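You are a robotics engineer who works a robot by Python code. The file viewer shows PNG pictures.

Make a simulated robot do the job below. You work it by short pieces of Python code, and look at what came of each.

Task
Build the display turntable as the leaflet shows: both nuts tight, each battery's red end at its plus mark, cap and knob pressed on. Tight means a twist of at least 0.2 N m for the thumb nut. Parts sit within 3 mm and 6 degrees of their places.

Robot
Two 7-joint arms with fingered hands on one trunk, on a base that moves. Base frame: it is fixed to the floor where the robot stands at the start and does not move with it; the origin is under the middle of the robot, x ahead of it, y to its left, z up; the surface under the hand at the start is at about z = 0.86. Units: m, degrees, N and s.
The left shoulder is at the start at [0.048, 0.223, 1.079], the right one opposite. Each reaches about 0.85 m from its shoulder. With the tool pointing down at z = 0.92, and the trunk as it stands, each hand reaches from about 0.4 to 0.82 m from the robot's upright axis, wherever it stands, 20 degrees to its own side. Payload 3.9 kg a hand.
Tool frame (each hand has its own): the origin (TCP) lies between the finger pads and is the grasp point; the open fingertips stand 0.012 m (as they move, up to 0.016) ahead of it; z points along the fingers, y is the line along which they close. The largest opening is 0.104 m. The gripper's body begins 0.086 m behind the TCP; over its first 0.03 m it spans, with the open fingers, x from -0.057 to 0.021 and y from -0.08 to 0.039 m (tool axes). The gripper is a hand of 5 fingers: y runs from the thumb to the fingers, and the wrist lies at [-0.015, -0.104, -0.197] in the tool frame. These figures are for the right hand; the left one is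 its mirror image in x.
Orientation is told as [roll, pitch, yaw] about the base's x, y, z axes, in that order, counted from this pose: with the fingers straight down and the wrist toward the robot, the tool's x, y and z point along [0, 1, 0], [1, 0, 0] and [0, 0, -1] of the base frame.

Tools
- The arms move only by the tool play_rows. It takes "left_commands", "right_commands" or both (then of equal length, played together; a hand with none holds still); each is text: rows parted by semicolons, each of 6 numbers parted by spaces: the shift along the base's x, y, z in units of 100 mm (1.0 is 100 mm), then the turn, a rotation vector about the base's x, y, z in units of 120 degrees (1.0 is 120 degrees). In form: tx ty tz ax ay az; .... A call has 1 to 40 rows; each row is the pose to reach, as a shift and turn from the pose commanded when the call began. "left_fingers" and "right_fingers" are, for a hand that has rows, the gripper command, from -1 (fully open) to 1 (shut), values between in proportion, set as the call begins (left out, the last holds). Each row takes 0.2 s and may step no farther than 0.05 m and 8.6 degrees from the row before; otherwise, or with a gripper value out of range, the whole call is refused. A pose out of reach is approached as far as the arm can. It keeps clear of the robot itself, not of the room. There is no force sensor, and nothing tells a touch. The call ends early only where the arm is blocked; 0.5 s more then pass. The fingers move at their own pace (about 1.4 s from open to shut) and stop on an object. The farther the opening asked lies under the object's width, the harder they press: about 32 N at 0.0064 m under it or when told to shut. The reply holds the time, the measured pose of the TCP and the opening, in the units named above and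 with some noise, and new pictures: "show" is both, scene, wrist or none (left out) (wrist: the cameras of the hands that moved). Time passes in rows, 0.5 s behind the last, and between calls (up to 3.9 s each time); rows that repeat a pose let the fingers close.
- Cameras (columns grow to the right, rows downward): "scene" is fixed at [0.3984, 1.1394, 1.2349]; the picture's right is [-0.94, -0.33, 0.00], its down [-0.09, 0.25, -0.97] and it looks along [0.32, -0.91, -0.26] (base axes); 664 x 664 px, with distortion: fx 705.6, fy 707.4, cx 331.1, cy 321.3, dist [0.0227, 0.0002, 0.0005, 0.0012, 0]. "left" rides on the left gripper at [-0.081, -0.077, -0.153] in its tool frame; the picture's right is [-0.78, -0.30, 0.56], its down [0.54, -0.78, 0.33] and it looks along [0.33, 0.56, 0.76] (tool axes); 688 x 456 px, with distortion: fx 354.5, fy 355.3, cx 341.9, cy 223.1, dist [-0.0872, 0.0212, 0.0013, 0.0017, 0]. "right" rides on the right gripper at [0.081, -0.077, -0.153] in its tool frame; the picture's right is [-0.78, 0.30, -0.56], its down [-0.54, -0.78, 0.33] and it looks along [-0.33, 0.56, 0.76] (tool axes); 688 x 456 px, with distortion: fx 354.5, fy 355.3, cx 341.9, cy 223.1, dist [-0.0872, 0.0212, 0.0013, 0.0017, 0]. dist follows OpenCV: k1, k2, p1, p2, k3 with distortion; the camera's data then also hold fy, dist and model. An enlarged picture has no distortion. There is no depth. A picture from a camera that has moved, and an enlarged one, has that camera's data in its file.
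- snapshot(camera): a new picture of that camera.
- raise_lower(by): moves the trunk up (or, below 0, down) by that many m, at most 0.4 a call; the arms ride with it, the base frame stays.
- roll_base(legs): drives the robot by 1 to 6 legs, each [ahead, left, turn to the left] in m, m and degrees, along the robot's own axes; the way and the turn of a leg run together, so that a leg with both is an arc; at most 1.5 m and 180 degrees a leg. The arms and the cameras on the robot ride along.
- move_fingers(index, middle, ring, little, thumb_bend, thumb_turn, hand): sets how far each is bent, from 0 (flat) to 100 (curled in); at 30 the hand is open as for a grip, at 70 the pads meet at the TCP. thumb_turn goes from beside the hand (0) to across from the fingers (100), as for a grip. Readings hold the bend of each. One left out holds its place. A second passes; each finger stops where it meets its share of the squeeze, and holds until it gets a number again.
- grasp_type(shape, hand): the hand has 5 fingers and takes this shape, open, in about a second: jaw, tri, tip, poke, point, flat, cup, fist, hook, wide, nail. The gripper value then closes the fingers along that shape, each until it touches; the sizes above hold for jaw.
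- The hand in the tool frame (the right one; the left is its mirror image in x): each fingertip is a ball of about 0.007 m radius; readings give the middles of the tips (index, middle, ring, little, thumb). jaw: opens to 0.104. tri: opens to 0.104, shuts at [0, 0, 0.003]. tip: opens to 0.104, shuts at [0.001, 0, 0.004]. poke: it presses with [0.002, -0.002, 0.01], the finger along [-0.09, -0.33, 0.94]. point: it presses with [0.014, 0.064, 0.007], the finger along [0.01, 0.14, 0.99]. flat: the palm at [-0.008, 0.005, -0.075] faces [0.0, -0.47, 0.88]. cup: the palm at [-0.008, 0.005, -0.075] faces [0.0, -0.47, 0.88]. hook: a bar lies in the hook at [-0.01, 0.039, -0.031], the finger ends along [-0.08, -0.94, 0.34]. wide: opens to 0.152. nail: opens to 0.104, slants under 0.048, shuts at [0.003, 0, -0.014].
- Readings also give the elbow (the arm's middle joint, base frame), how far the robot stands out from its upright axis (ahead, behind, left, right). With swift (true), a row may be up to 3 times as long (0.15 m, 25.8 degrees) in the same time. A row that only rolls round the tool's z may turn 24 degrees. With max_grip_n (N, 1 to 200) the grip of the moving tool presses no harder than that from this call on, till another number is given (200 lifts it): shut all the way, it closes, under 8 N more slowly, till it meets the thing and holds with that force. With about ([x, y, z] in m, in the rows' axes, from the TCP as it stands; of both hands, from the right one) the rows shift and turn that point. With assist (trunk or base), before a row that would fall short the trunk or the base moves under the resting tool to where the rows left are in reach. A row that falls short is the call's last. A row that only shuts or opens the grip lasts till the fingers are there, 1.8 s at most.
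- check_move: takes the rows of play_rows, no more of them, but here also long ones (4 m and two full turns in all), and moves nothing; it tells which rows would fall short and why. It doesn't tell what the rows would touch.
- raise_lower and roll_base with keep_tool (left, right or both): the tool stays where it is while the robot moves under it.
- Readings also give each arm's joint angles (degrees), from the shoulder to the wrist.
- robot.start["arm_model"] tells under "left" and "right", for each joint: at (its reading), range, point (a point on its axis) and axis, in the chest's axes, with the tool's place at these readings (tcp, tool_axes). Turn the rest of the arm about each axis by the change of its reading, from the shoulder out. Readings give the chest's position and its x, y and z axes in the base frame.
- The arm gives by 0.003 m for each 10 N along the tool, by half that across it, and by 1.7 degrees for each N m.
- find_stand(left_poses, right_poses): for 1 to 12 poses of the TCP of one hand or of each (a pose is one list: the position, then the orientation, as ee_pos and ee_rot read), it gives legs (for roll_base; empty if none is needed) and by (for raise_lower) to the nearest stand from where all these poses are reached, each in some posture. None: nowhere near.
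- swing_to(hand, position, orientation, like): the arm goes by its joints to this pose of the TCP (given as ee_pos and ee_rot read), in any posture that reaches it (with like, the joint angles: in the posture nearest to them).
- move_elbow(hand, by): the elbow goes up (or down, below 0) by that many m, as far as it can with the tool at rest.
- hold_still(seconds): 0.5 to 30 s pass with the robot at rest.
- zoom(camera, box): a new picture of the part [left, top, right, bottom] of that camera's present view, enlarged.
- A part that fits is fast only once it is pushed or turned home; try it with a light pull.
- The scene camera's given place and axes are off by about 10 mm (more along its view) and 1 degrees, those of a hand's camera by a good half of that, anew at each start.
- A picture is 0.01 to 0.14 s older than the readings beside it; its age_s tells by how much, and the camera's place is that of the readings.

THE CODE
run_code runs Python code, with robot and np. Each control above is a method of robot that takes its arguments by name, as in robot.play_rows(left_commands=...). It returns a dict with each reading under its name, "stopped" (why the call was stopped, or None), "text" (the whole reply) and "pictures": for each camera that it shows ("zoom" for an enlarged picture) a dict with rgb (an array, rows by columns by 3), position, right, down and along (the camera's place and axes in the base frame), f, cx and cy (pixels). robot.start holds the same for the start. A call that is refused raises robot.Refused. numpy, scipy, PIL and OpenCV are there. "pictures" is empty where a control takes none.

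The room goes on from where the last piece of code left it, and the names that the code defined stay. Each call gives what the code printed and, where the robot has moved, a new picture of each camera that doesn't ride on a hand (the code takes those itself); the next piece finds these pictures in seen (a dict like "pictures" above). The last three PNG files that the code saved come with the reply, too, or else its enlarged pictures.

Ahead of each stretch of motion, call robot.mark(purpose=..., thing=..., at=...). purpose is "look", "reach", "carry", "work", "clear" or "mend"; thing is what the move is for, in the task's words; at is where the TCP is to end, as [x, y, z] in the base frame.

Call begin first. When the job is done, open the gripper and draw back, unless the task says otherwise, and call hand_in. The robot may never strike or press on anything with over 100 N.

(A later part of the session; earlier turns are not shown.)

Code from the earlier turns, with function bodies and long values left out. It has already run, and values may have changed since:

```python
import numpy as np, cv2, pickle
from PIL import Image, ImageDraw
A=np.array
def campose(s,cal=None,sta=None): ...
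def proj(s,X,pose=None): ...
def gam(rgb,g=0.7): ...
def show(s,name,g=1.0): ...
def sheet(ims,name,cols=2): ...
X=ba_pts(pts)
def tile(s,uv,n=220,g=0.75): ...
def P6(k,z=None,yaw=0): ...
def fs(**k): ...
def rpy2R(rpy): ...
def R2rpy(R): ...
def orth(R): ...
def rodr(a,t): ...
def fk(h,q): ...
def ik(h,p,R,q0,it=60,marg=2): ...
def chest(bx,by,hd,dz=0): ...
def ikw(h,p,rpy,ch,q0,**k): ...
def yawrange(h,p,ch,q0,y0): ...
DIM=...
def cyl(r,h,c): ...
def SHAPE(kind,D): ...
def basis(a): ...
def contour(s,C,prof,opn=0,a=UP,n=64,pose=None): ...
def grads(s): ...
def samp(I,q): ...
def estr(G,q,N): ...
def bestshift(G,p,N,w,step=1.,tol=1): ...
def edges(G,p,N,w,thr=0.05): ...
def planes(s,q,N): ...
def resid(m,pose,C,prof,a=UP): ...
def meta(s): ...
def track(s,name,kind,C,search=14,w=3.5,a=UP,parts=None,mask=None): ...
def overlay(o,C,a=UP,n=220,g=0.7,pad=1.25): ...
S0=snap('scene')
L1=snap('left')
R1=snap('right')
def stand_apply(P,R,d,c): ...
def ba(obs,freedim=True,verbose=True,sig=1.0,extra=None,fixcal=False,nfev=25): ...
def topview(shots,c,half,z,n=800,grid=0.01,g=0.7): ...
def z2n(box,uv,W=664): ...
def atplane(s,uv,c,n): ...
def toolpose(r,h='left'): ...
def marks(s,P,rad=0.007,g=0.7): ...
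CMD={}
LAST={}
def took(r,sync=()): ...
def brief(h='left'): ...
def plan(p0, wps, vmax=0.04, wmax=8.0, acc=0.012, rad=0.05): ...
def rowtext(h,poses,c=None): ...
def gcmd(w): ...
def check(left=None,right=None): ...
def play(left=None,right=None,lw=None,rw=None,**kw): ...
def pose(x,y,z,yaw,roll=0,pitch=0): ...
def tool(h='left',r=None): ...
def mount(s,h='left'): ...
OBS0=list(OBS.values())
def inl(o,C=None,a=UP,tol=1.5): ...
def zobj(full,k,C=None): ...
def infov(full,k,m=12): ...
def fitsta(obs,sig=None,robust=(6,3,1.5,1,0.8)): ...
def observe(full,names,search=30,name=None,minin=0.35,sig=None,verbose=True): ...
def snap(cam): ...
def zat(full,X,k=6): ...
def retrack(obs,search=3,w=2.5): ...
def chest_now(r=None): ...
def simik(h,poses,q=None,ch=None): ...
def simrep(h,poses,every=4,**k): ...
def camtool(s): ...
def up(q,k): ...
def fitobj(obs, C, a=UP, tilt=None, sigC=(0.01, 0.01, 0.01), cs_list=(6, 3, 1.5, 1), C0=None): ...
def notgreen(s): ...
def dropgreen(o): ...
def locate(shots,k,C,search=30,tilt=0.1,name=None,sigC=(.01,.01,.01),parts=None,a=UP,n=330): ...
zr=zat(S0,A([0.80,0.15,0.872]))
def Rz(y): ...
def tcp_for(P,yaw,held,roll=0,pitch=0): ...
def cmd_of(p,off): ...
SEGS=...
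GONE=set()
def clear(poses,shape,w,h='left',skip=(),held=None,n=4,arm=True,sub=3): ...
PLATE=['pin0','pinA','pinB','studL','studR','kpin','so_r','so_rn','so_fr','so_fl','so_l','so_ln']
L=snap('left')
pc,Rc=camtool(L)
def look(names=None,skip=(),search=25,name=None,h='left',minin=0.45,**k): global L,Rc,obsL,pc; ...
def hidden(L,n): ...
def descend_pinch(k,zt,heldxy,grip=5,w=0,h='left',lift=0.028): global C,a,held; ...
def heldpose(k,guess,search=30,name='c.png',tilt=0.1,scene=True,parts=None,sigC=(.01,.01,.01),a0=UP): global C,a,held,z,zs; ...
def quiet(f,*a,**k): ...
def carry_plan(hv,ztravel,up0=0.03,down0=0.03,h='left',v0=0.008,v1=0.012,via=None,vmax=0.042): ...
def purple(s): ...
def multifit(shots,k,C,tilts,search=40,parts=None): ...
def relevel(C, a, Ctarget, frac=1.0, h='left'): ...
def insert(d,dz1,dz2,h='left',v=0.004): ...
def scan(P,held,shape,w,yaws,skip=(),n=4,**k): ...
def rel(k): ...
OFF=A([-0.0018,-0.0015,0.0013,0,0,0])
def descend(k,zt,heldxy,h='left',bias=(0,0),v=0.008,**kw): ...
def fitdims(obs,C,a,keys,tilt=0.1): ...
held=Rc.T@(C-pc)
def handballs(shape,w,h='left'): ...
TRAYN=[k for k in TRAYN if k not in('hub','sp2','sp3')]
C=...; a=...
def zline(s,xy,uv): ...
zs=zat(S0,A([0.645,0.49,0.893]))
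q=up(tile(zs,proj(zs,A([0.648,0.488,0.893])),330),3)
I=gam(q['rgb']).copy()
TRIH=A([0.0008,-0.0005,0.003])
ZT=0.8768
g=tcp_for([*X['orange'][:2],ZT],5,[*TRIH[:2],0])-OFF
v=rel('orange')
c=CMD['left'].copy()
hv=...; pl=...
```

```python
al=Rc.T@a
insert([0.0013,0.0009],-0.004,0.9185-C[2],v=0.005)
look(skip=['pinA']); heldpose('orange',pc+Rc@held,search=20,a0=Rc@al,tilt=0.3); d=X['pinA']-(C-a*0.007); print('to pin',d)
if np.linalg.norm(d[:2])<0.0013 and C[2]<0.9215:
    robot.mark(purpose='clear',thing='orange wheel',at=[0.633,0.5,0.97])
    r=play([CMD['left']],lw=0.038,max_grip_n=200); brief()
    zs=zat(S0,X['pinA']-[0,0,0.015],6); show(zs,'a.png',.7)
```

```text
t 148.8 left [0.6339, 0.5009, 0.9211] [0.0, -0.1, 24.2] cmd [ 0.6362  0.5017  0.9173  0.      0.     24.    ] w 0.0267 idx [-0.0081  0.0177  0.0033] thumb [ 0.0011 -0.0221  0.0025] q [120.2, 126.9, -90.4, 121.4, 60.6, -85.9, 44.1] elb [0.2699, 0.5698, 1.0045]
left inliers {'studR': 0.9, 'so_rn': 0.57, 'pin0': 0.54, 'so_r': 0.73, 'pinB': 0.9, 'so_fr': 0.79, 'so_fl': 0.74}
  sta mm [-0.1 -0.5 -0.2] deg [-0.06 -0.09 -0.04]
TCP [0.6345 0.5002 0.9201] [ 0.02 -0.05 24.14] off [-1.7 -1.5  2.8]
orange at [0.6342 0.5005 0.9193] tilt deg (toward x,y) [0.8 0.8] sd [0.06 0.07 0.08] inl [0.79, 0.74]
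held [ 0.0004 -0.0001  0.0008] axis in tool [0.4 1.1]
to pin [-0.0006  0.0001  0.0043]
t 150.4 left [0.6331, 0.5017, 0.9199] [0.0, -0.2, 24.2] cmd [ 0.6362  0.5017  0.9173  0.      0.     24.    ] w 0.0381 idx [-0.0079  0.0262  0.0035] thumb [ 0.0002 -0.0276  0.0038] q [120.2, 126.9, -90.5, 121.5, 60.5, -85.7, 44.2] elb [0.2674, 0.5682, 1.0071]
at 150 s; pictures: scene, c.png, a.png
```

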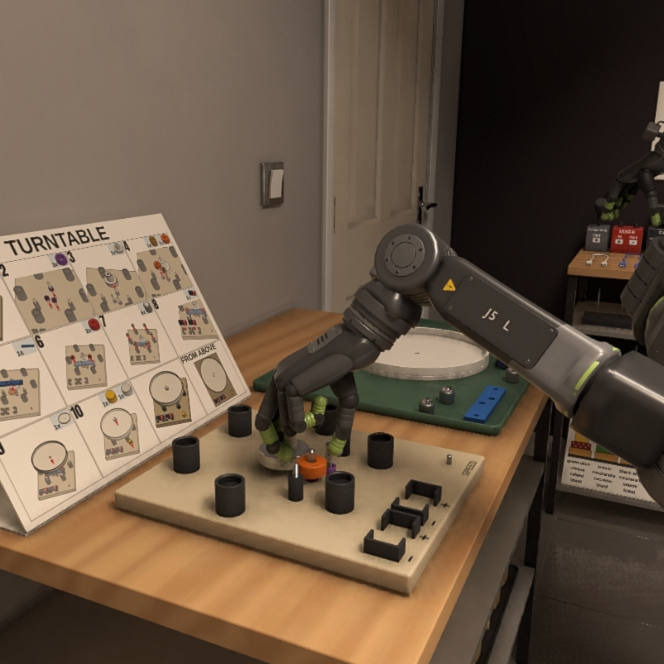

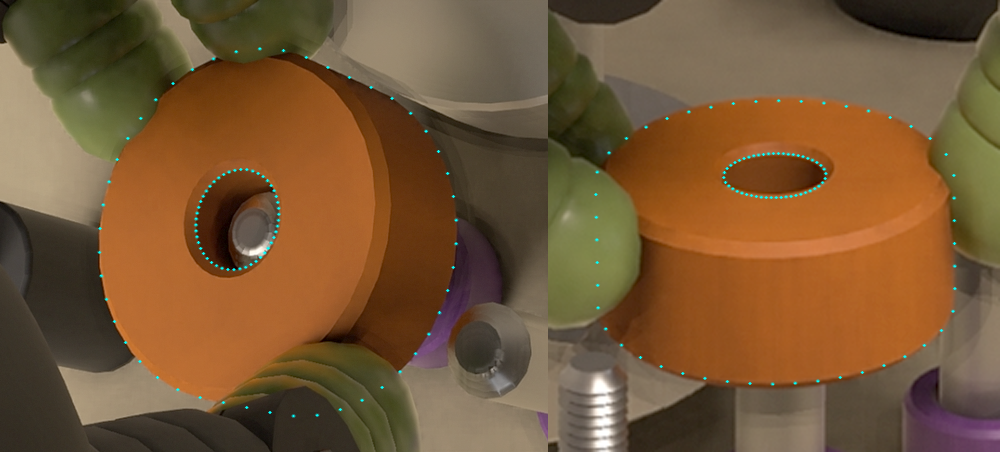

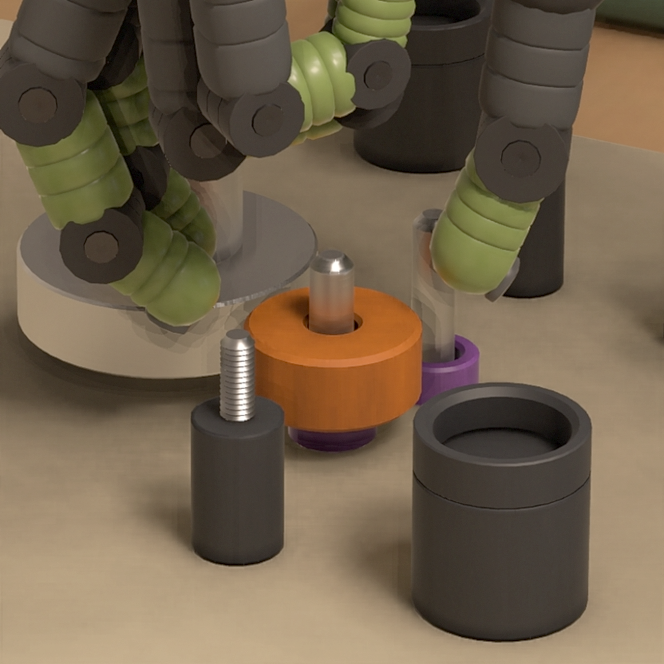

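```python
X['orange']=A([*X['pinA'][:2],0.9025]); GONE.discard('orange'); TRAYN=[k for k in TRAYN if k!='orange']
_SH=SHAPE
DIM.update(bat_r=14.5,bat_l=51)
def SHAPE(kind,D):
    if kind=='bat': return dict(out=([(D['bat_r']-.5,D['bat_l']/2),(D['bat_r'],D['bat_l']/2-.5),(D['bat_r'],-D['bat_l']/2+.5),(D['bat_r']-.5,-D['bat_l']/2)],0))
    return _SH(kind,D)
def azax(az,el=0): az,el=np.radians([az,el]); return A([np.cos(az)*np.cos(el),np.sin(az)*np.cos(el),np.sin(el)])
def fitgen(f,v,sg,cs_list=(6,3,1.5,1),v0=None):
    v=A(v,float); v0=v.copy() if v0 is None else A(v0,float); sg=A(sg,float); n=len(v); h=np.maximum(sg*1e-4,1e-8)
    for cs in cs_list:
        for it in range(3):
            r=f(v); J=np.stack([(f(v+np.eye(n)[j]*h[j])-r)/h[j] for j in range(n)],1); W=0.12/(1+(r/cs)**2)**1.5
            v=v-np.linalg.solve(J.T@(W[:,None]*J)+np.diag(1/sg**2),J.T@(W*r)+(v-v0)/sg**2)
    return v
def fitbat(shots,C,az,el=0,freedim=False,search=25,name=None,sig=(.01,.01,.005,10,1e-3)):
    v=np.r_[C,az,el,DIM['bat_r'],DIM['bat_l']]; v0=v.copy()
    for se,w in ((search,9),(3,7),(0,5),(0,3)):
        obs=[dropgreen(track(s,'bat','bat',v[:3],search=se,w=w,a=azax(*v[3:5]))) for s in shots]
        def f(v):
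            D=dict(DIM,bat_r=v[5],bat_l=v[6]); return np.concatenate([resid(o['m']['out'],campose(o['s']),v[:3],SHAPE('bat',D)['out'][0],azax(*v[3:5]))*o['s']['f'] for o in obs])
        v=fitgen(f,v,list(sig)+([2,3] if freedim else [1e-4,1e-4]),(20,8,3,1.5) if se>3 else (4,2,1),v0)
        if freedim: DIM.update(bat_r=v[5],bat_l=v[6])
    print('bat',v,[round(float(inl(o,v[:3],azax(*v[3:5]))),2) for o in obs])
    if name: sheet([overlay(o,v[:3],azax(*v[3:5]),n=330) for o in obs],name,len(obs))
    return v
print([ (s['sta'],round(s['f'])) for s in zr])
sb=zat(S0,A([0.48,-0.07,0.88]))
rb=zr[7]; rb2=zr[6]
v1=fitbat([rb,sb],[0.484,-0.035,0.8795],83.6,freedim=True,name='a.png')
v2=fitbat([rb2,sb],[0.475,-0.125,0.8795],83.6,name='b.png')
```

```text
Traceback (most recent call last):
  File "code69", line 27, in <module>
    print([ (s['sta'],round(s['f'])) for s in zr])
             ~^^^^^^^
TypeError: string indices must be integers, not 'str'
at 150 s; pictures: none, as the robot has not moved
```

```python
def vzoom(full,Xc,k=3,n=(500,400)):
    P,R=campose(full); Y=(A(Xc)-P)@R; f=full['f']*k; s=dict(full); s.update(f=f,fy=f,cx=n[0]/2-f*Y[0]/Y[2],cy=n[1]/2-f*Y[1]/Y[2],dist=None)
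    u,v=np.meshgrid(np.arange(n[0]),np.arange(n[1])); D=np.stack([(u-s['cx'])/f,(v-s['cy'])/f,np.ones_like(u,float)],-1)
    uv=proj(full,P+D@R.T).astype(np.float32); s['rgb']=cv2.remap(full['rgb'],uv[...,0].copy(),uv[...,1].copy(),cv2.INTER_CUBIC); return s
sb=zat(S0,A([0.48,-0.07,0.88]))
v1=fitbat([vzoom(R1,[0.484,-0.035,0.88]),sb],[0.484,-0.035,0.8795],83.6,freedim=True,name='a.png')
v2=fitbat([vzoom(R1,[0.475,-0.125,0.88]),sb],[0.475,-0.125,0.8795],83.6,name='b.png')
Image.fromarray(topview([R1],(0.47,-0.09),0.12,0.876,n=700,grid=0.01)).save('c.png')
```

```text
bat [ 0.4842 -0.0363  0.877  85.3142 -0.     13.0461 51.3422] [0.7, 0.22]
bat [ 0.4746 -0.127   0.8708 84.452  -0.     13.0461 51.3422] [0.75, 0.09]
at 150 s; pictures: a.png, b.png, c.png
```

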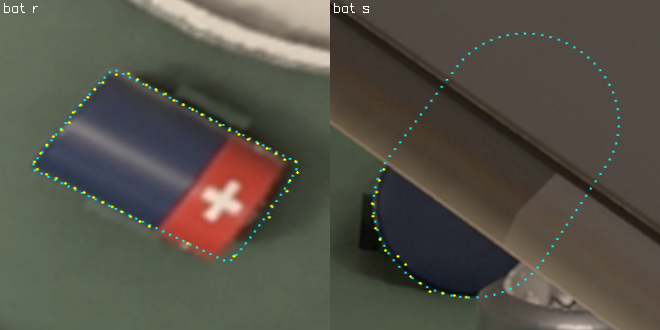

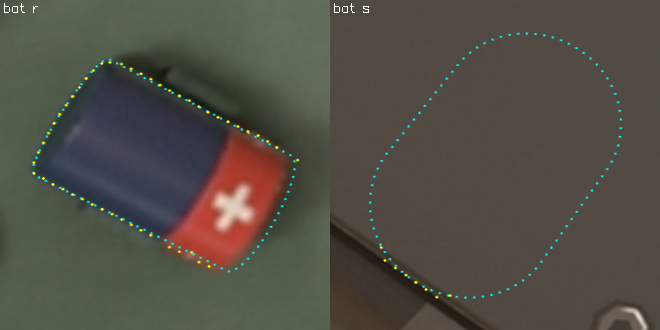

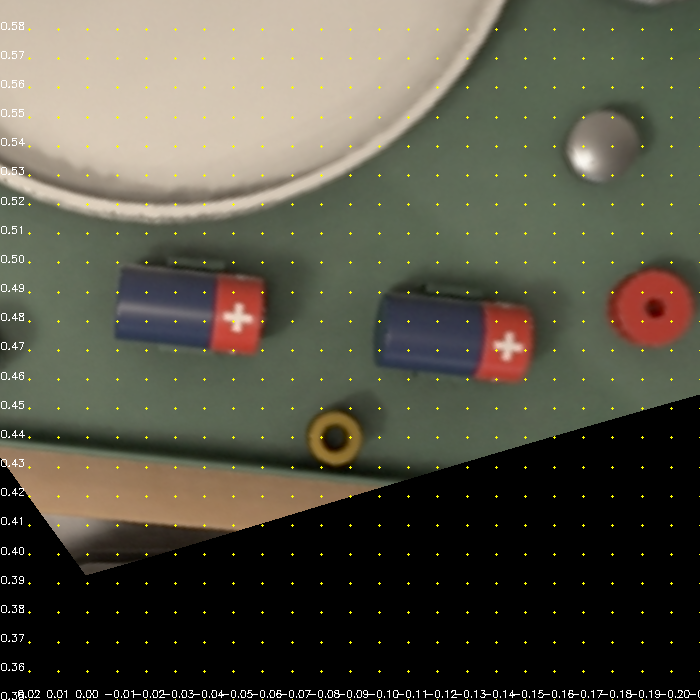

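```python
DIM.update(bat_r=13.05,bat_l=50.5)
SEGS.update(wall_near=((.467,.263),(.4138,-.22),.0015,.876),bat1=((.4855,-.024),(.483,-.048),.016,.8908),bat2=((.476,-.113),(.473,-.138),.016,.8908))
TIPH=A([-0.0009,-0.0008,0])
print('pinB'); scan(X['pinB']+[0,0,0.002],[0,0,0],'tip',0.026,list(range(-110,50,15)),skip=['pinB'],n=3)
g=tcp_for([*X['brass'][:2],ZT],-97,TIPH)-OFF; hv=g+[0,0,0.028,0,0,0]
clear([g+OFF,g+OFF],'tip',0.03,arm=False,skip=['brass'])
pl=carry_plan(hv,0.98,up0=0.04,down0=0.02,v0=0.018,v1=0.02); clear(pl,'tri',0.04); print(len(pl),check(pl))
o=simrep('left',pl)
```

```text
pinB
-110 clear mm: pinA -6.9@0, orange 4.2@0, hub_fl 12.9@0
-95 clear mm: pinA -3.1@0, orange 4.2@0, pin0 8.3@0
-80 clear mm: pinA 2.0@0, orange 4.2@0, pin0 6.1@0
-65 clear mm: pin0 4.4@0, orange 4.8@0, pinA 7.2@0
-50 clear mm: pin0 0.8@0, orange 7.1@0, hub_fl 11.6@0
-35 clear mm: pin0 -1.6@0, hub_fl 8.2@0, orange 10.1@0
-20 clear mm: pin0 2.3@0, hub_fl 5.9@0, hub 7.9@0
-5 clear mm: pin0 3.0@0, hub 4.2@0, hub_fl 4.9@0
10 clear mm: hub 3.9@0, hub_fl 4.8@0, orange 7.1@0
25 clear mm: pinA 5.2@0, hub_fl 5.6@0, orange 6.2@0
40 clear mm: pinA 0.4@0, orange 6.2@0, hub_fl 7.6@0
clear mm: floor 0.2@0, wall_near 1.6@0, bat2 10.0@0, bat1 14.5@0
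ik err 25.0 mm; joint margins [ 45.  21.  52.   0.  71.  21. 128.] end q [107.  41. -95. 130.  81. -52.  27.] elbow z min 1.008
clear mm: hub 5.2@0, pinB 7.2@0, bat2 8.4@20, pin0 10.2@2
21 left hand would fall short: row 9, 10, 11, 12, 13, 14, 15, 16, 17, 18, 19, 20, 21 (row 9: joint 4 at its end (1 is at the shoulder); short by 0.008 m and 1.0 degrees; another posture of the arm reaches the last pose; with assist the robot looks for a place from which the rows are in reach)
3 [121. 122. -81. 124.  70. -94.  40.] err 0.0 elbow [0.292 0.57  1.015]
7 [125. 115. -81. 141.  86. -91.  37.] err 0.0 elbow [0.333 0.567 1.023]
11 [125.  91. -86. 144.  93. -78.  41.] err 25.0 elbow [0.45  0.525 1.084]
15 [119.  56. -88. 138.  92. -63.  35.] err 0.0 elbow [0.564 0.381 1.148]
19 [108.  41. -94. 130.  82. -53.  27.] err 0.0 elbow [0.595 0.293 1.123]
20 [107.  41. -95. 130.  81. -52.  27.] err 0.0 elbow [0.596 0.293 1.118]
at 150 s; pictures: scene
```

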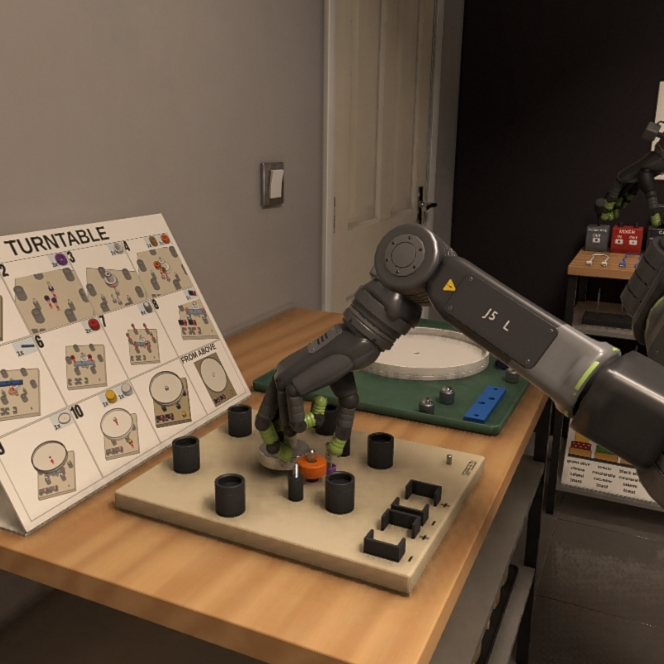

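```python
pl=carry_plan(hv,0.98,up0=0.04,down0=0.02,v0=0.018,v1=0.02,via=[(pose(0.62,0.16,0.98,-50),0.042,0.2)]); m=clear(pl,'tri',0.04); t=check(pl); print(len(pl),t)
if t.startswith('every') and m>0.003:
    robot.mark(purpose='reach',thing='brass roller',at=list(g[:3]))
    r=play(pl); r=took(robot.grasp_type(shape='tip',hand='left')); brief()
    look(name='a.png',minin=0.2); rel('brass'); show(L,'b.png',.8)
```

```text
ik err 0.0 mm; joint margins [ 47.  21.  50.   9.  70.  21. 128.] end q [109.  41. -97. 130.  81. -51.  27.] elbow z min 1.008
clear mm: hub 5.2@0, pinB 7.1@0, bat2 8.4@21, pin0 10.2@2
22 every row is in reach
t 156.9 left [0.4406, -0.0857, 0.9051] [-0.1, -0.2, -97.0] cmd [  0.4423  -0.0844   0.9035   0.       0.     -97.    ] w 0.0959 idx [-0.0012  0.0561  0.0025] thumb [ 0.0001 -0.0589  0.0024] q [109.5, 41.0, -97.0, 130.5, 80.4, -50.9, 28.5] elb [0.5962, 0.2932, 1.1267]
left inliers {'brass': 0.58}
  sta mm [ 1.1 -0.5 -0.5] deg [-0.03 -0.06  0.02]
TCP [ 0.4415 -0.0865  0.9031] [  0.06  -0.09 -96.96] off [-0.8 -2.  -0.4]
brass in tool mm [-2.  -1.2 25.9]
at 157 s; pictures: scene, a.png, b.png
```

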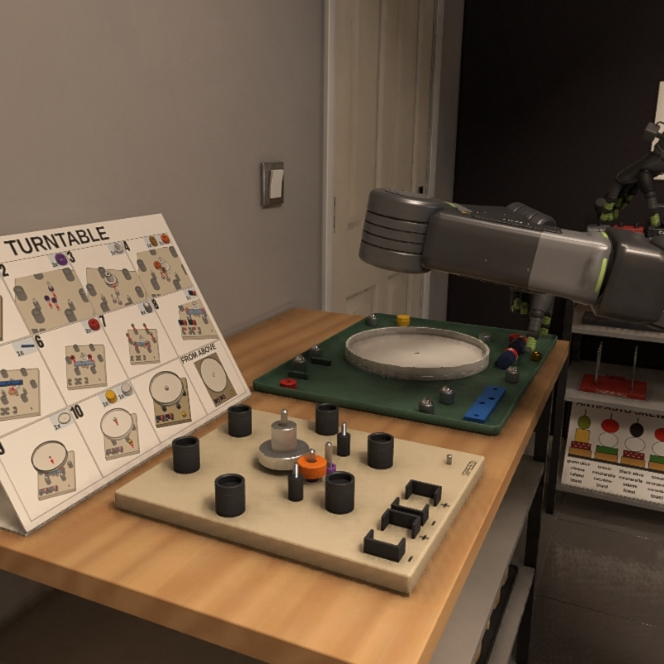

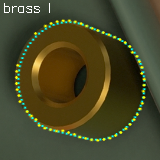

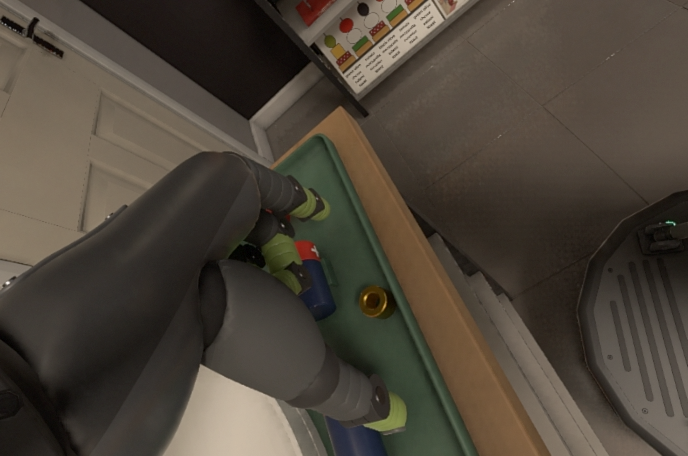

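```python
descend('brass',ZT+0.0003,TIPH,lw=0.031,v=0.006); look(minin=0.2); v=rel('brass'); brief()
if abs(v[0]-TIPH[0])<0.0012:
    play([CMD['left']],lw=0,max_grip_n=7); brief()
    L=snap('left'); pc,Rc=camtool(L); heldpose('brass',X['brass'])
```

```text
correction [ -1.    0.5 -26. ]
Traceback (most recent call last):
  File "code73", line 2, in <module>
    descend('brass',ZT+0.0003,TIPH,lw=0.031,v=0.006); look(minin=0.2); v=rel('brass'); brief()
                                                      ~~~~^^^^^^^^^^^
  File "code46", line 7, in look
    obsL=observe(L,names,search=search,name=name,minin=minin,**k); pc,Rc=camtool(L)
IndexError: list index out of range
at 159 s; pictures: scene
```

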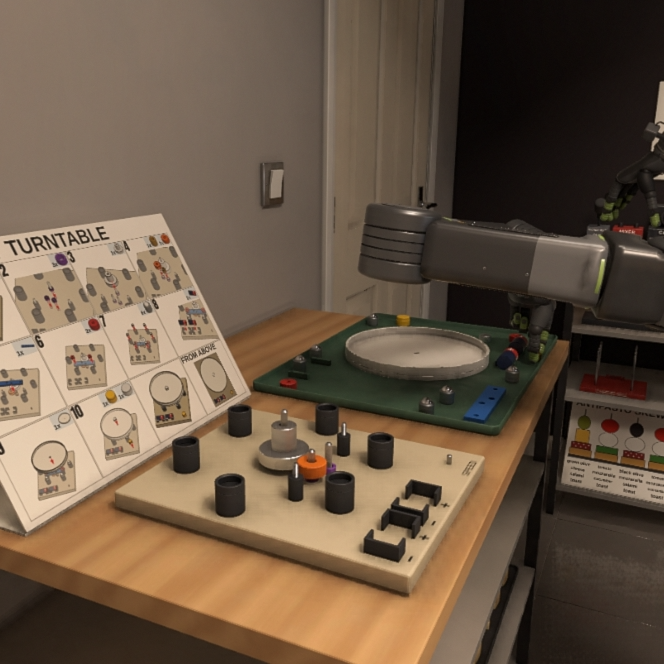

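```python
def look(names=None,skip=(),search=25,name=None,h='left',minin=0.45,force=(),**k):
    global L,pc,Rc,obsL
    L=snap(h); names=[n for n in (names or TRAYN+PLATE) if n not in skip and n not in GONE and n not in force and infov(L,n) and not hidden(L,n)]
    names=list(force)+sorted(names,key=lambda n:np.linalg.norm(X[n]-L['pos']))[:8]
    obsL=observe(L,names,search=search,name=name,minin=minin,**k) if names else []; pc,Rc=camtool(L)
    print('TCP',pc,np.round(R2rpy(Rc),2),'off',np.round((pc-CMD[h][:3])*1000,1))
    return L
look(force=['brass'],minin=0.2,name='a.png'); v=rel('brass'); brief()
if abs(v[0]-TIPH[0])<0.0012:
    play([CMD['left']],lw=0,max_grip_n=7); brief()
    look(skip=['brass']); heldpose('brass',X['brass'])
```

```text
left inliers {'brass': 0.64}
  sta mm [ 0.7 -0.2  0.5] deg [-0.02 -0.05  0.01]
TCP [ 0.4393 -0.0846  0.8783] [  0.08  -0.01 -96.91] off [-1.9 -0.7  0.8]
brass in tool mm [0.4 0.4 1.2]
t 158.5 left [0.4388, -0.084, 0.878] [-0.2, -0.2, -97.0] cmd [  0.4413  -0.0839   0.8775   0.       0.     -97.    ] w 0.0372 idx [0.0009 0.025  0.0041] thumb [-0.0001 -0.0258  0.0025] q [106.0, 40.8, -98.9, 131.0, 74.6, -49.6, 30.2] elb [0.5986, 0.2921, 1.109]
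at 159 s; pictures: a.png
```

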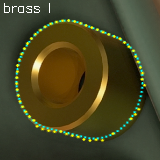

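```python
c=CMD['left']+[0.0012,-0.0003,-0.0008,0,0,0]
play([c,c],lw=0,max_grip_n=7); brief()
if LAST['left_gripper_width']>0.0165: play([c]); brief()
look(skip=['brass']); heldpose('brass',X['brass'])
```

```text
t 159.6 left [0.4391, -0.0854, 0.8787] [-0.1, -0.2, -97.0] cmd [  0.4425  -0.0842   0.8767   0.       0.     -97.    ] w 0.0208 idx [-0.0012  0.0143  0.0029] thumb [-0.0013 -0.0136  0.0015] q [106.0, 40.9, -99.0, 130.9, 74.6, -49.6, 30.0] elb [0.5986, 0.2921, 1.109]
t 160.0 left [0.4391, -0.0852, 0.8788] [-0.1, -0.2, -97.0] cmd [  0.4425  -0.0842   0.8767   0.       0.     -97.    ] w 0.02 idx [-0.0012  0.0143  0.0029] thumb [-0.0012 -0.0131  0.0019] q [106.0, 40.9, -99.0, 130.9, 74.7, -49.6, 30.0] elb [0.5986, 0.2921, 1.109]
TCP [ 0.4383 -0.0841  0.8785] [  0.02  -0.05 -96.93] off [-4.2  0.1  1.8]
brass at [ 0.4386 -0.0862  0.8769] tilt deg (toward x,y) [ 0.2 -0.5] sd [0.42 0.6  0.46] inl [0.42, 0.22]
held [0.0006 0.002  0.0016] axis in tool [0.3 0.6]
at 160 s; pictures: scene, c.png
```

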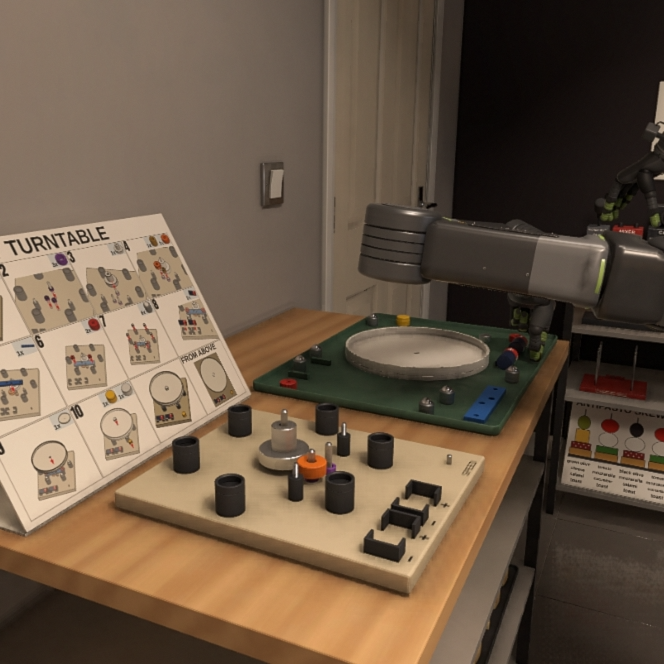

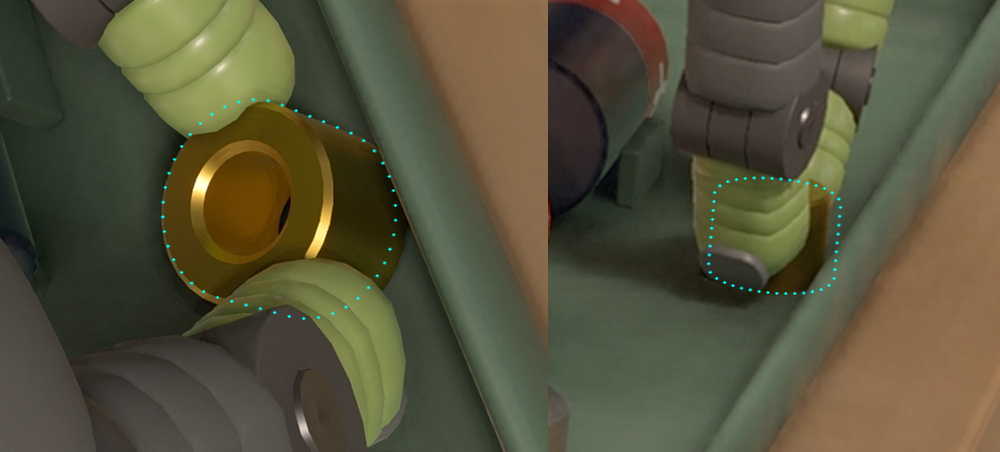

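```python
r=took(robot.hold_still(seconds=0.6)); brief()
DIM.update(br_r=9.0,br_h=13.3,br_c=0.6)
look(skip=['brass']); heldpose('brass',X['brass']+[0,0,0.0008],sigC=(.01,.01,.001))
```

```text
t 160.6 left [0.4391, -0.0851, 0.8787] [-0.1, -0.2, -97.0] cmd [  0.4425  -0.0842   0.8767   0.       0.     -97.    ] w 0.02 idx [-0.0012  0.0143  0.0029] thumb [-0.0012 -0.0131  0.0019] q [106.0, 40.9, -99.0, 130.9, 74.7, -49.6, 30.0] elb [0.5986, 0.2921, 1.109]
TCP [ 0.4383 -0.0841  0.8785] [  0.02  -0.05 -96.93] off [-4.2  0.1  1.8]
brass at [ 0.4384 -0.0854  0.8779] tilt deg (toward x,y) [ 0.5 -0.1] sd [0.4  0.57 0.41] inl [0.52, 0.25]
held [0.0003 0.0012 0.0006] axis in tool [0.5 0.1]
at 161 s; pictures: scene, c.png
```

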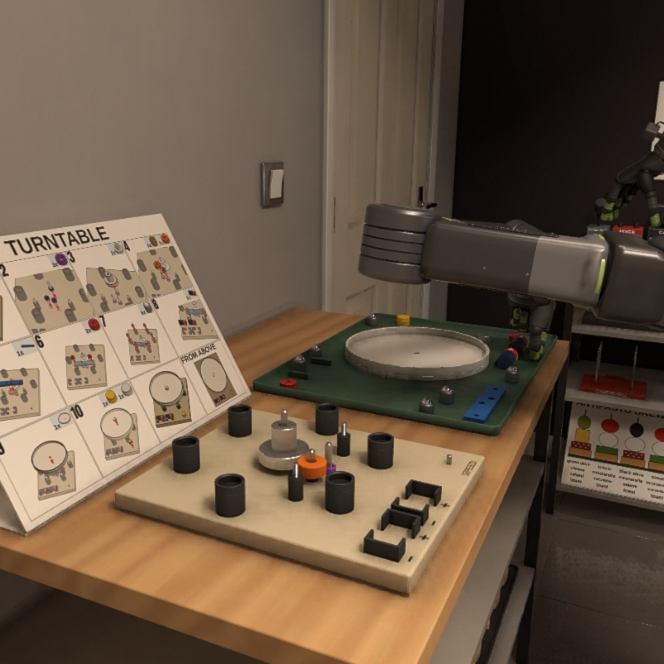

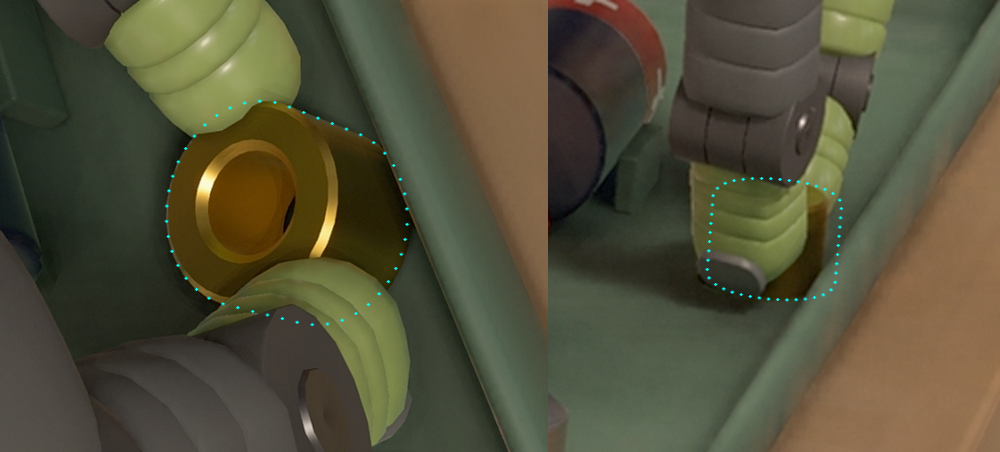

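```python
GONE.add('brass')
robot.mark(purpose='carry',thing='brass roller',at=[0.622,0.478,0.919])
c=CMD['left'].copy(); r=play(plan(c,[(c+[0,0,0.022,0,0,0],0.007)],acc=0.004)); brief()
look(); heldpose('brass',pc+Rc@held,tilt=0.3,name='a.png')
```

```text
t 161.9 left [0.4403, -0.0841, 0.8994] [-0.1, -0.2, -97.0] cmd [  0.4425  -0.0842   0.8987   0.       0.     -97.    ] w 0.02 idx [-0.0012  0.0143  0.0029] thumb [-0.0012 -0.0131  0.0019] q [108.4, 41.2, -96.8, 130.8, 79.3, -51.1, 28.7] elb [0.5955, 0.293, 1.1232]
TCP [ 0.4396 -0.0842  0.8996] [  0.11  -0.11 -97.04] off [-2.8  0.   0.9]
brass at [ 0.4404 -0.0862  0.8978] tilt deg (toward x,y) [ 2.1 -3.6] sd [0.41 0.61 0.43] inl [0.34, 0.38]
held [0.001  0.0019 0.0018] axis in tool [2.7 3.4]
at 162 s; pictures: scene, a.png
```

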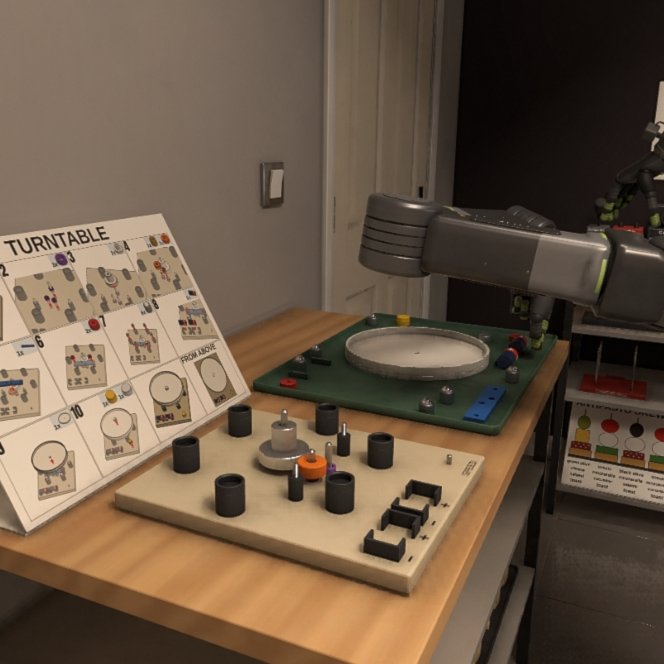

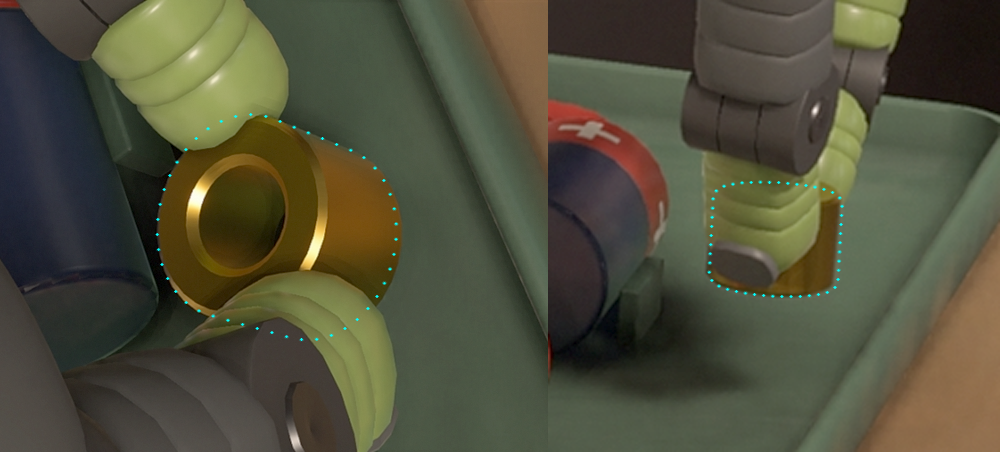

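```python
_SH2=SHAPE
def SHAPE(kind,D):
    if kind=='br': return dict(out=(cyl(D['br_r'],D['br_h'],D['br_c']),0),hole=([(4.55,-0.8)],0))
    return _SH2(kind,D)
held=A([-0.0003,0.0,0.0005])
hv=tcp_for(X['pinB']+[0,0,0.0133+0.006],20,held)-A([-0.0018,-0.001,0.0018,0,0,0])
pl=carry_plan(hv,0.98,up0=0.025,down0=0.03,v0=0.02,via=[(pose(0.63,0.16,0.98,-50),0.042,0.2)],vmax=0.038); m=clear(pl,'tip',0.016,held=[(0,0,0.005,0.0095)],n=5); t=check(pl); print(len(pl),t)
if t.startswith('every') and m>0.002:
    r=play(pl); brief(); look(skip=['pinB']); heldpose('brass',pc+Rc@held,tilt=0.3); print('to pin',X['pinB']-(C-a*0.013))
```

```text
ik err 0.0 mm; joint margins [ 45.  21.  51.   9.  70.  20. 130.] end q [123. 126. -89. 124.  63. -89.  42.] elbow z min 1.002
clear mm: pinB 3.5@21, pinA 13.1@21, hub 13.2@21, pin0 15.8@21, orange 18.7@21
22 every row is in reach
t 167.5 left [0.6225, 0.4782, 0.9361] [0.3, 0.1, 20.2] cmd [ 0.6241  0.4788  0.9347  0.      0.     20.    ] w 0.02 idx [-0.0012  0.0143  0.0029] thumb [-0.0012 -0.0131  0.0019] q [121.7, 126.6, -87.9, 125.2, 63.5, -89.5, 42.5] elb [0.2705, 0.5676, 1.0056]
left inliers {'studR': 0.88, 'so_rn': 0.73, 'so_r': 0.74, 'pin0': 0.5, 'so_fr': 0.79, 'so_fl': 0.81}
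  sta mm [-0.5 -0.6  1.1] deg [-0.02  0.05  0.07]
TCP [0.6224 0.4775 0.9362] [ 0.23  0.12 20.16] off [-1.7 -1.3  1.5]
brass at [0.6234 0.4782 0.9355] tilt deg (toward x,y) [1.3 2.3] sd [0.08 0.11 0.1 ] inl [0.6, 0.53]
held [0.0003 0.0011 0.0006] axis in tool [2.  1.9]
to pin [-0.0006 -0.0002 -0.0059]
at 168 s; pictures: scene, c.png
```

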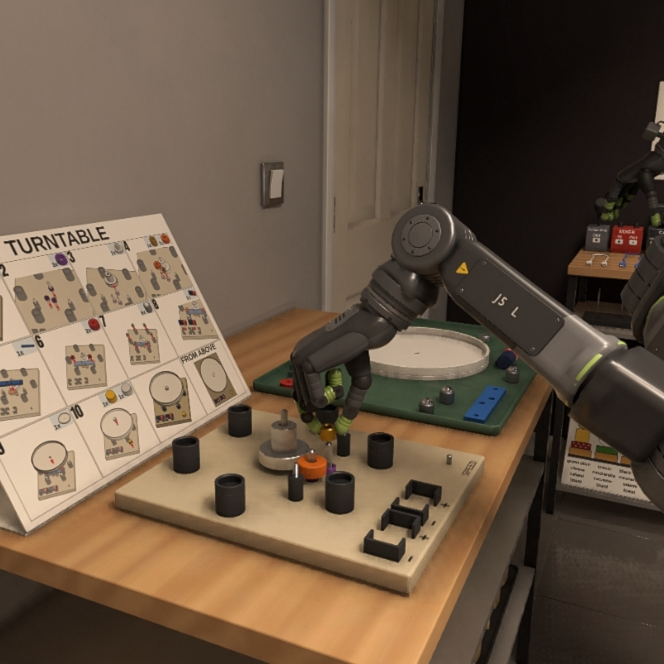

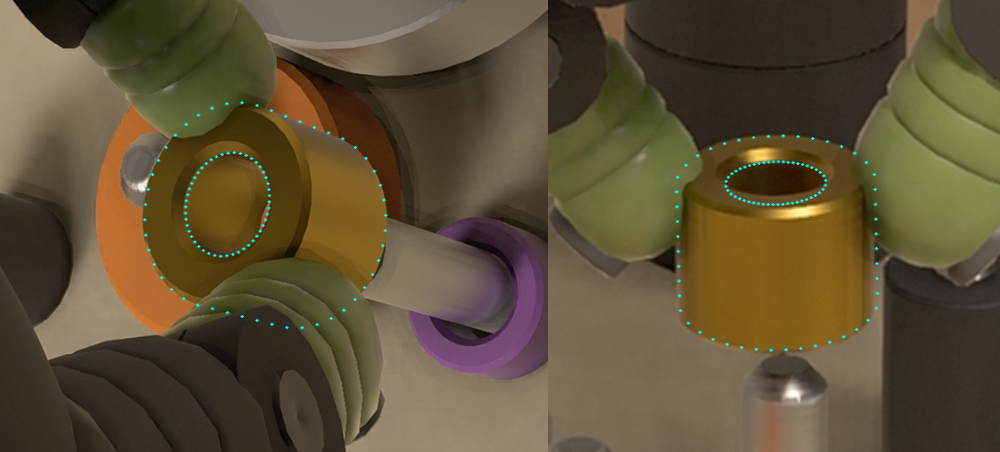

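```python
al=Rc.T@a
insert([-0.001,-0.0003],-0.003,0.9175-C[2],v=0.005)
look(skip=['pinB']); heldpose('brass',pc+Rc@held,search=20,a0=Rc@al,tilt=0.3); d=X['pinB']-(C-a*0.007); print('to pin',d)
if np.linalg.norm(d[:2])<0.0013 and C[2]<0.9215:
    robot.mark(purpose='clear',thing='brass roller',at=[0.622,0.478,0.97])
    r=play([CMD['left']],lw=0.027,max_grip_n=200); brief()
    zs=zat(S0,X['pinB']-[0,0,0.015],6); show(zs,'a.png',.7)
    look(); show(zat(L,X['pinB']-[0,0,0.01],3),'b.png',.7)
```

```text
t 168.8 left [0.6217, 0.4776, 0.9184] [0.3, 0.1, 20.2] cmd [ 0.6231  0.4785  0.9166  0.      0.     20.    ] w 0.0204 idx [-0.0012  0.0143  0.0029] thumb [-0.0007 -0.0139  0.0024] q [121.0, 128.3, -91.2, 125.9, 61.6, -86.2, 43.3] elb [0.2621, 0.5656, 1.0027]
left inliers {'studR': 0.87, 'so_rn': 0.74, 'so_r': 0.75, 'so_fr': 0.8, 'so_fl': 0.73}
  sta mm [-0.4 -0.7 -0.1] deg [-0.07 -0.05  0.06]
TCP [0.6214 0.4776 0.9176] [ 0.23  0.16 20.15] off [-1.7 -0.9  0.9]
brass at [0.6223 0.4782 0.9169] tilt deg (toward x,y) [1.3 2.5] sd [0.09 0.11 0.1 ] inl [0.59, 0.57]
held [0.0002 0.001  0.0006] axis in tool [2.1 2. ]
to pin [ 0.0003 -0.0004  0.0067]
t 170.2 left [0.6217, 0.4775, 0.9186] [0.3, 0.0, 20.2] cmd [ 0.6231  0.4785  0.9166  0.      0.     20.    ] w 0.0244 idx [-0.0002  0.0194  0.0045] thumb [-0.0001 -0.021   0.0027] q [121.0, 128.3, -91.2, 125.9, 61.6, -86.2, 43.3] elb [0.2621, 0.5656, 1.0027]
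left inliers {'studR': 0.86, 'so_rn': 0.71, 'so_r': 0.73, 'so_fr': 0.8, 'so_fl': 0.72}
  sta mm [-0. -1. -1.] deg [-0.08 -0.07  0.08]
TCP [0.6217 0.4773 0.917 ] [ 0.2   0.12 20.15] off [-1.5 -1.2  0.3]
at 170 s; pictures: scene, c.png, a.png, b.png
```

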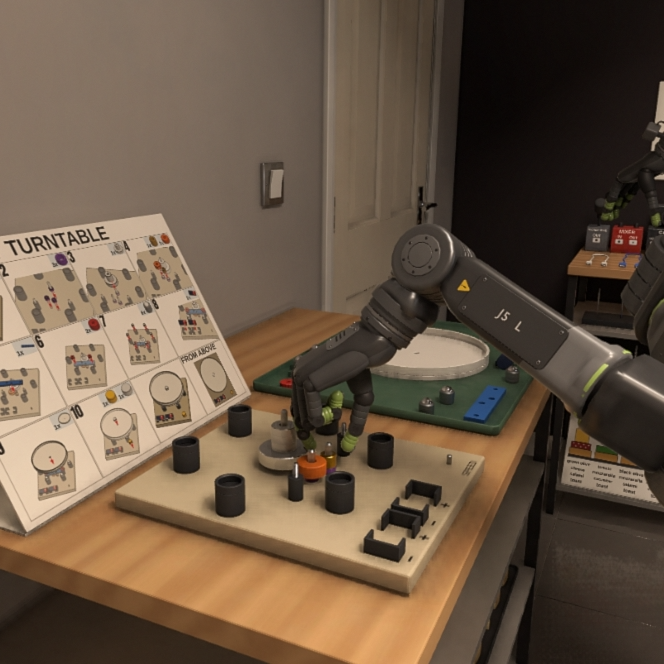

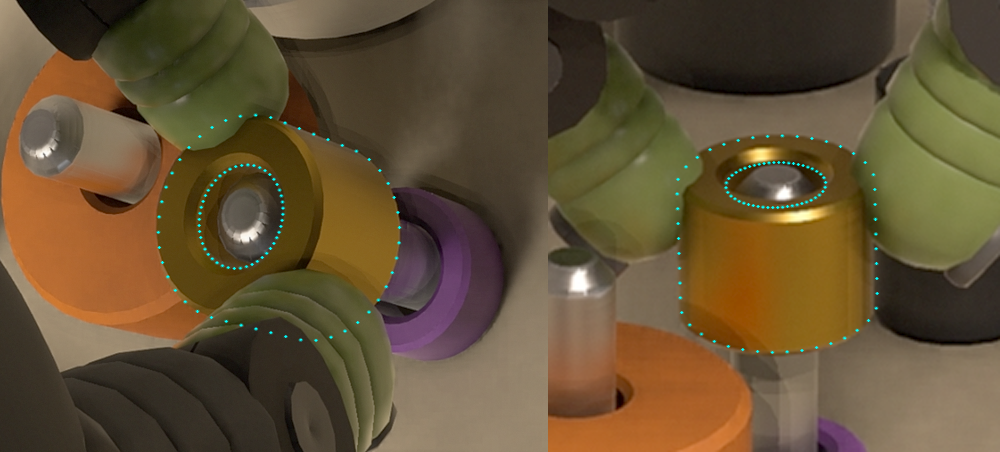

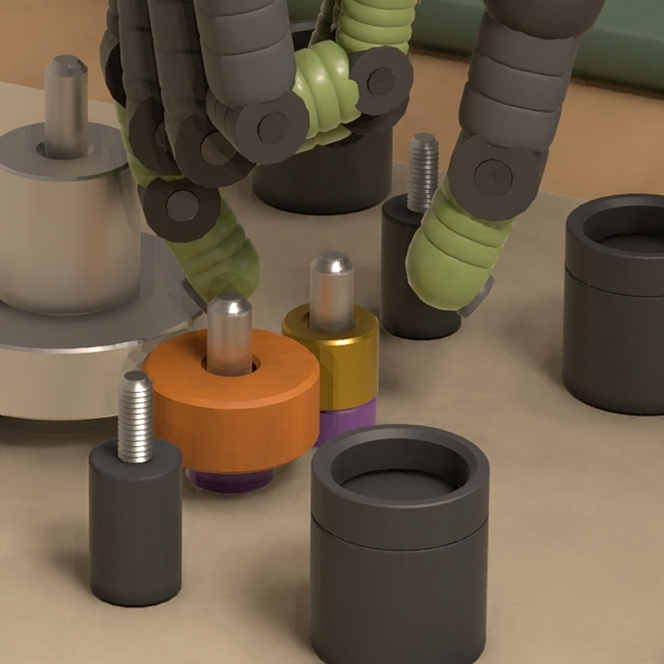

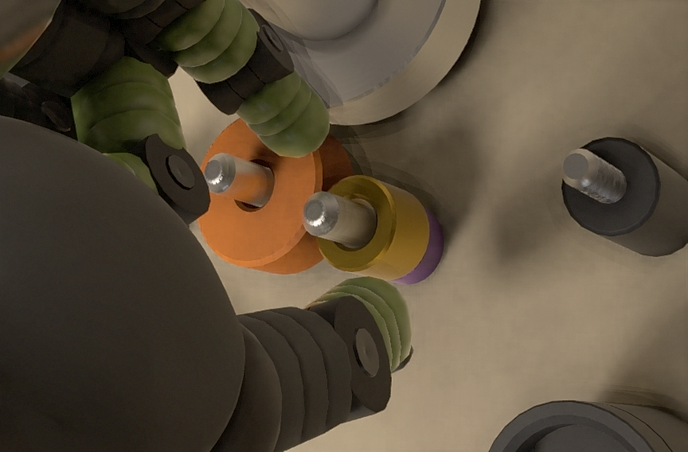

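```python
X['brass']=A([*X['pinB'][:2],0.9028]); GONE.discard('brass'); TRAYN=[k for k in TRAYN if k!='brass']
cb=(X['bh0']+X['bh3'])/2; ub=(X['bh3']-X['bh0']); ub[2]=0; Lb=np.linalg.norm(ub); ub/=Lb; vb=A([ub[1],-ub[0],0])
cs=(X['studL']+X['studR'])/2; us=X['studL']-X['studR']; us[2]=0; Ls=np.linalg.norm(us); us/=Ls; vs=A([us[1],-us[0],0])
print('bar',cb,np.degrees(np.arctan2(ub[1],ub[0])),Lb,{k:np.round([(X[k]-cb)@ub*1000,(X[k]-cb)@vb*1000],1) for k in('bh0','bh1','bh2','bh3')})
print('plate',cs,np.degrees(np.arctan2(us[1],us[0])),Ls,{k:np.round([(X[k]-cs)@us*1000,(X[k]-cs)@vs*1000],1) for k in('studR','pinB','pinA','studL','pin0','so_ln','so_rn')})
Image.fromarray(topview([L1]+[o['s'] for o in OBS0 if o['s']['cam']=='left' and o['name'][:2] in('bh','ba')],(0.51,0.17),0.1,0.872,n=800)).save('a.png')
for yaw in (-186,-201):
    hv=pose(0.495,0.16,0.90,yaw)
    pl=carry_plan(hv,0.98,up0=0.04,down0=0.02,v0=0.018,v1=0.02,via=[(pose(0.58,0.28,0.98,-90),0.042,0.2)]); m=clear(pl,'tip',0.03); print(len(pl),check(pl)); o=simrep('left',pl,6)
```

```text
bar [0.4915 0.1686 0.872 ] -95.95178087373522 0.11590765333177817 {'bh0': array([-58.,   0.]), 'bh1': array([-8.8, -4.4]), 'bh2': array([15.2,  4.2]), 'bh3': array([58., -0.])}
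plate [0.6277 0.4859 0.9208] 83.85828787965707 0.11596091457351901 {'studR': array([-58.,   0.]), 'pinB': array([-8.8, -4.4]), 'pinA': array([15.2,  4.2]), 'studL': array([58.,  0.]), 'pin0': array([ 0., 46.]), 'so_ln': array([ 53.9, -47.5]), 'so_rn': array([-54. , -47.5])}
ik err 0.0 mm; joint margins [40. 20. 40. 19. 24. 15. 69.] end q [ 115.   67. -107.  121.  132.  -94. -103.] elbow z min 1.003
clear mm: hub 7.2@0, pinA 9.0@0, pinB 10.1@0, pin0 11.5@0
31 left hand would fall short: row 26 (row 26: joint 4 at its end (1 is at the shoulder); short by 0.01 m and 257.0 degrees; another posture of the arm reaches the last pose; with assist the robot looks for a place from which the rows are in reach)
5 [124. 125. -81. 124.  79. -90.  23.] err 0.0 elbow [0.278 0.569 1.005]
11 [128. 118. -86. 121. 104. -88. -14.] err 0.0 elbow [0.319 0.566 1.009]
17 [130. 103. -96. 117. 124. -92. -47.] err 0.0 elbow [0.394 0.552 1.046]
23 [ 127.   84. -102.  117.  138.  -98.  -77.] err 0.0 elbow [0.476 0.505 1.1  ]
29 [ 116.   67. -106.  121.  133.  -95. -102.] err 0.0 elbow [0.541 0.432 1.119]
30 [ 115.   67. -107.  121.  132.  -94. -103.] err 0.0 elbow [0.541 0.431 1.117]
ik err 0.0 mm; joint margins [40. 20. 41. 19. 23. 10. 60.] end q [ 114.   62. -106.  121.  130. -100. -112.] elbow z min 1.002
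clear mm: hub 7.3@0, pinA 9.3@0, pinB 10.3@0, pin0 11.6@0
32 left hand would fall short: row 25 (row 25: joint 4 at its end (1 is at the shoulder); short by 0.009 m and 252.0 degrees; another posture of the arm reaches the last pose; with assist the robot looks for a place from which the rows are in reach)
5 [124. 125. -81. 124.  79. -90.  21.] err 0.0 elbow [0.278 0.569 1.005]
11 [128. 118. -87. 121. 105. -88. -16.] err 0.0 elbow [0.321 0.566 1.01 ]
17 [130. 102. -97. 116. 126. -92. -51.] err 0.0 elbow [0.4  0.55 1.05]
23 [ 127.   83. -102.  115.  138. -101.  -82.] err 0.0 elbow [0.481 0.5   1.103]
29 [ 118.   63. -104.  120.  134. -103. -109.] err 0.0 elbow [0.549 0.416 1.129]
31 [ 114.   62. -106.  121.  130. -100. -112.] err 0.0 elbow [0.555 0.409 1.121]
at 170 s; pictures: scene, a.png
```

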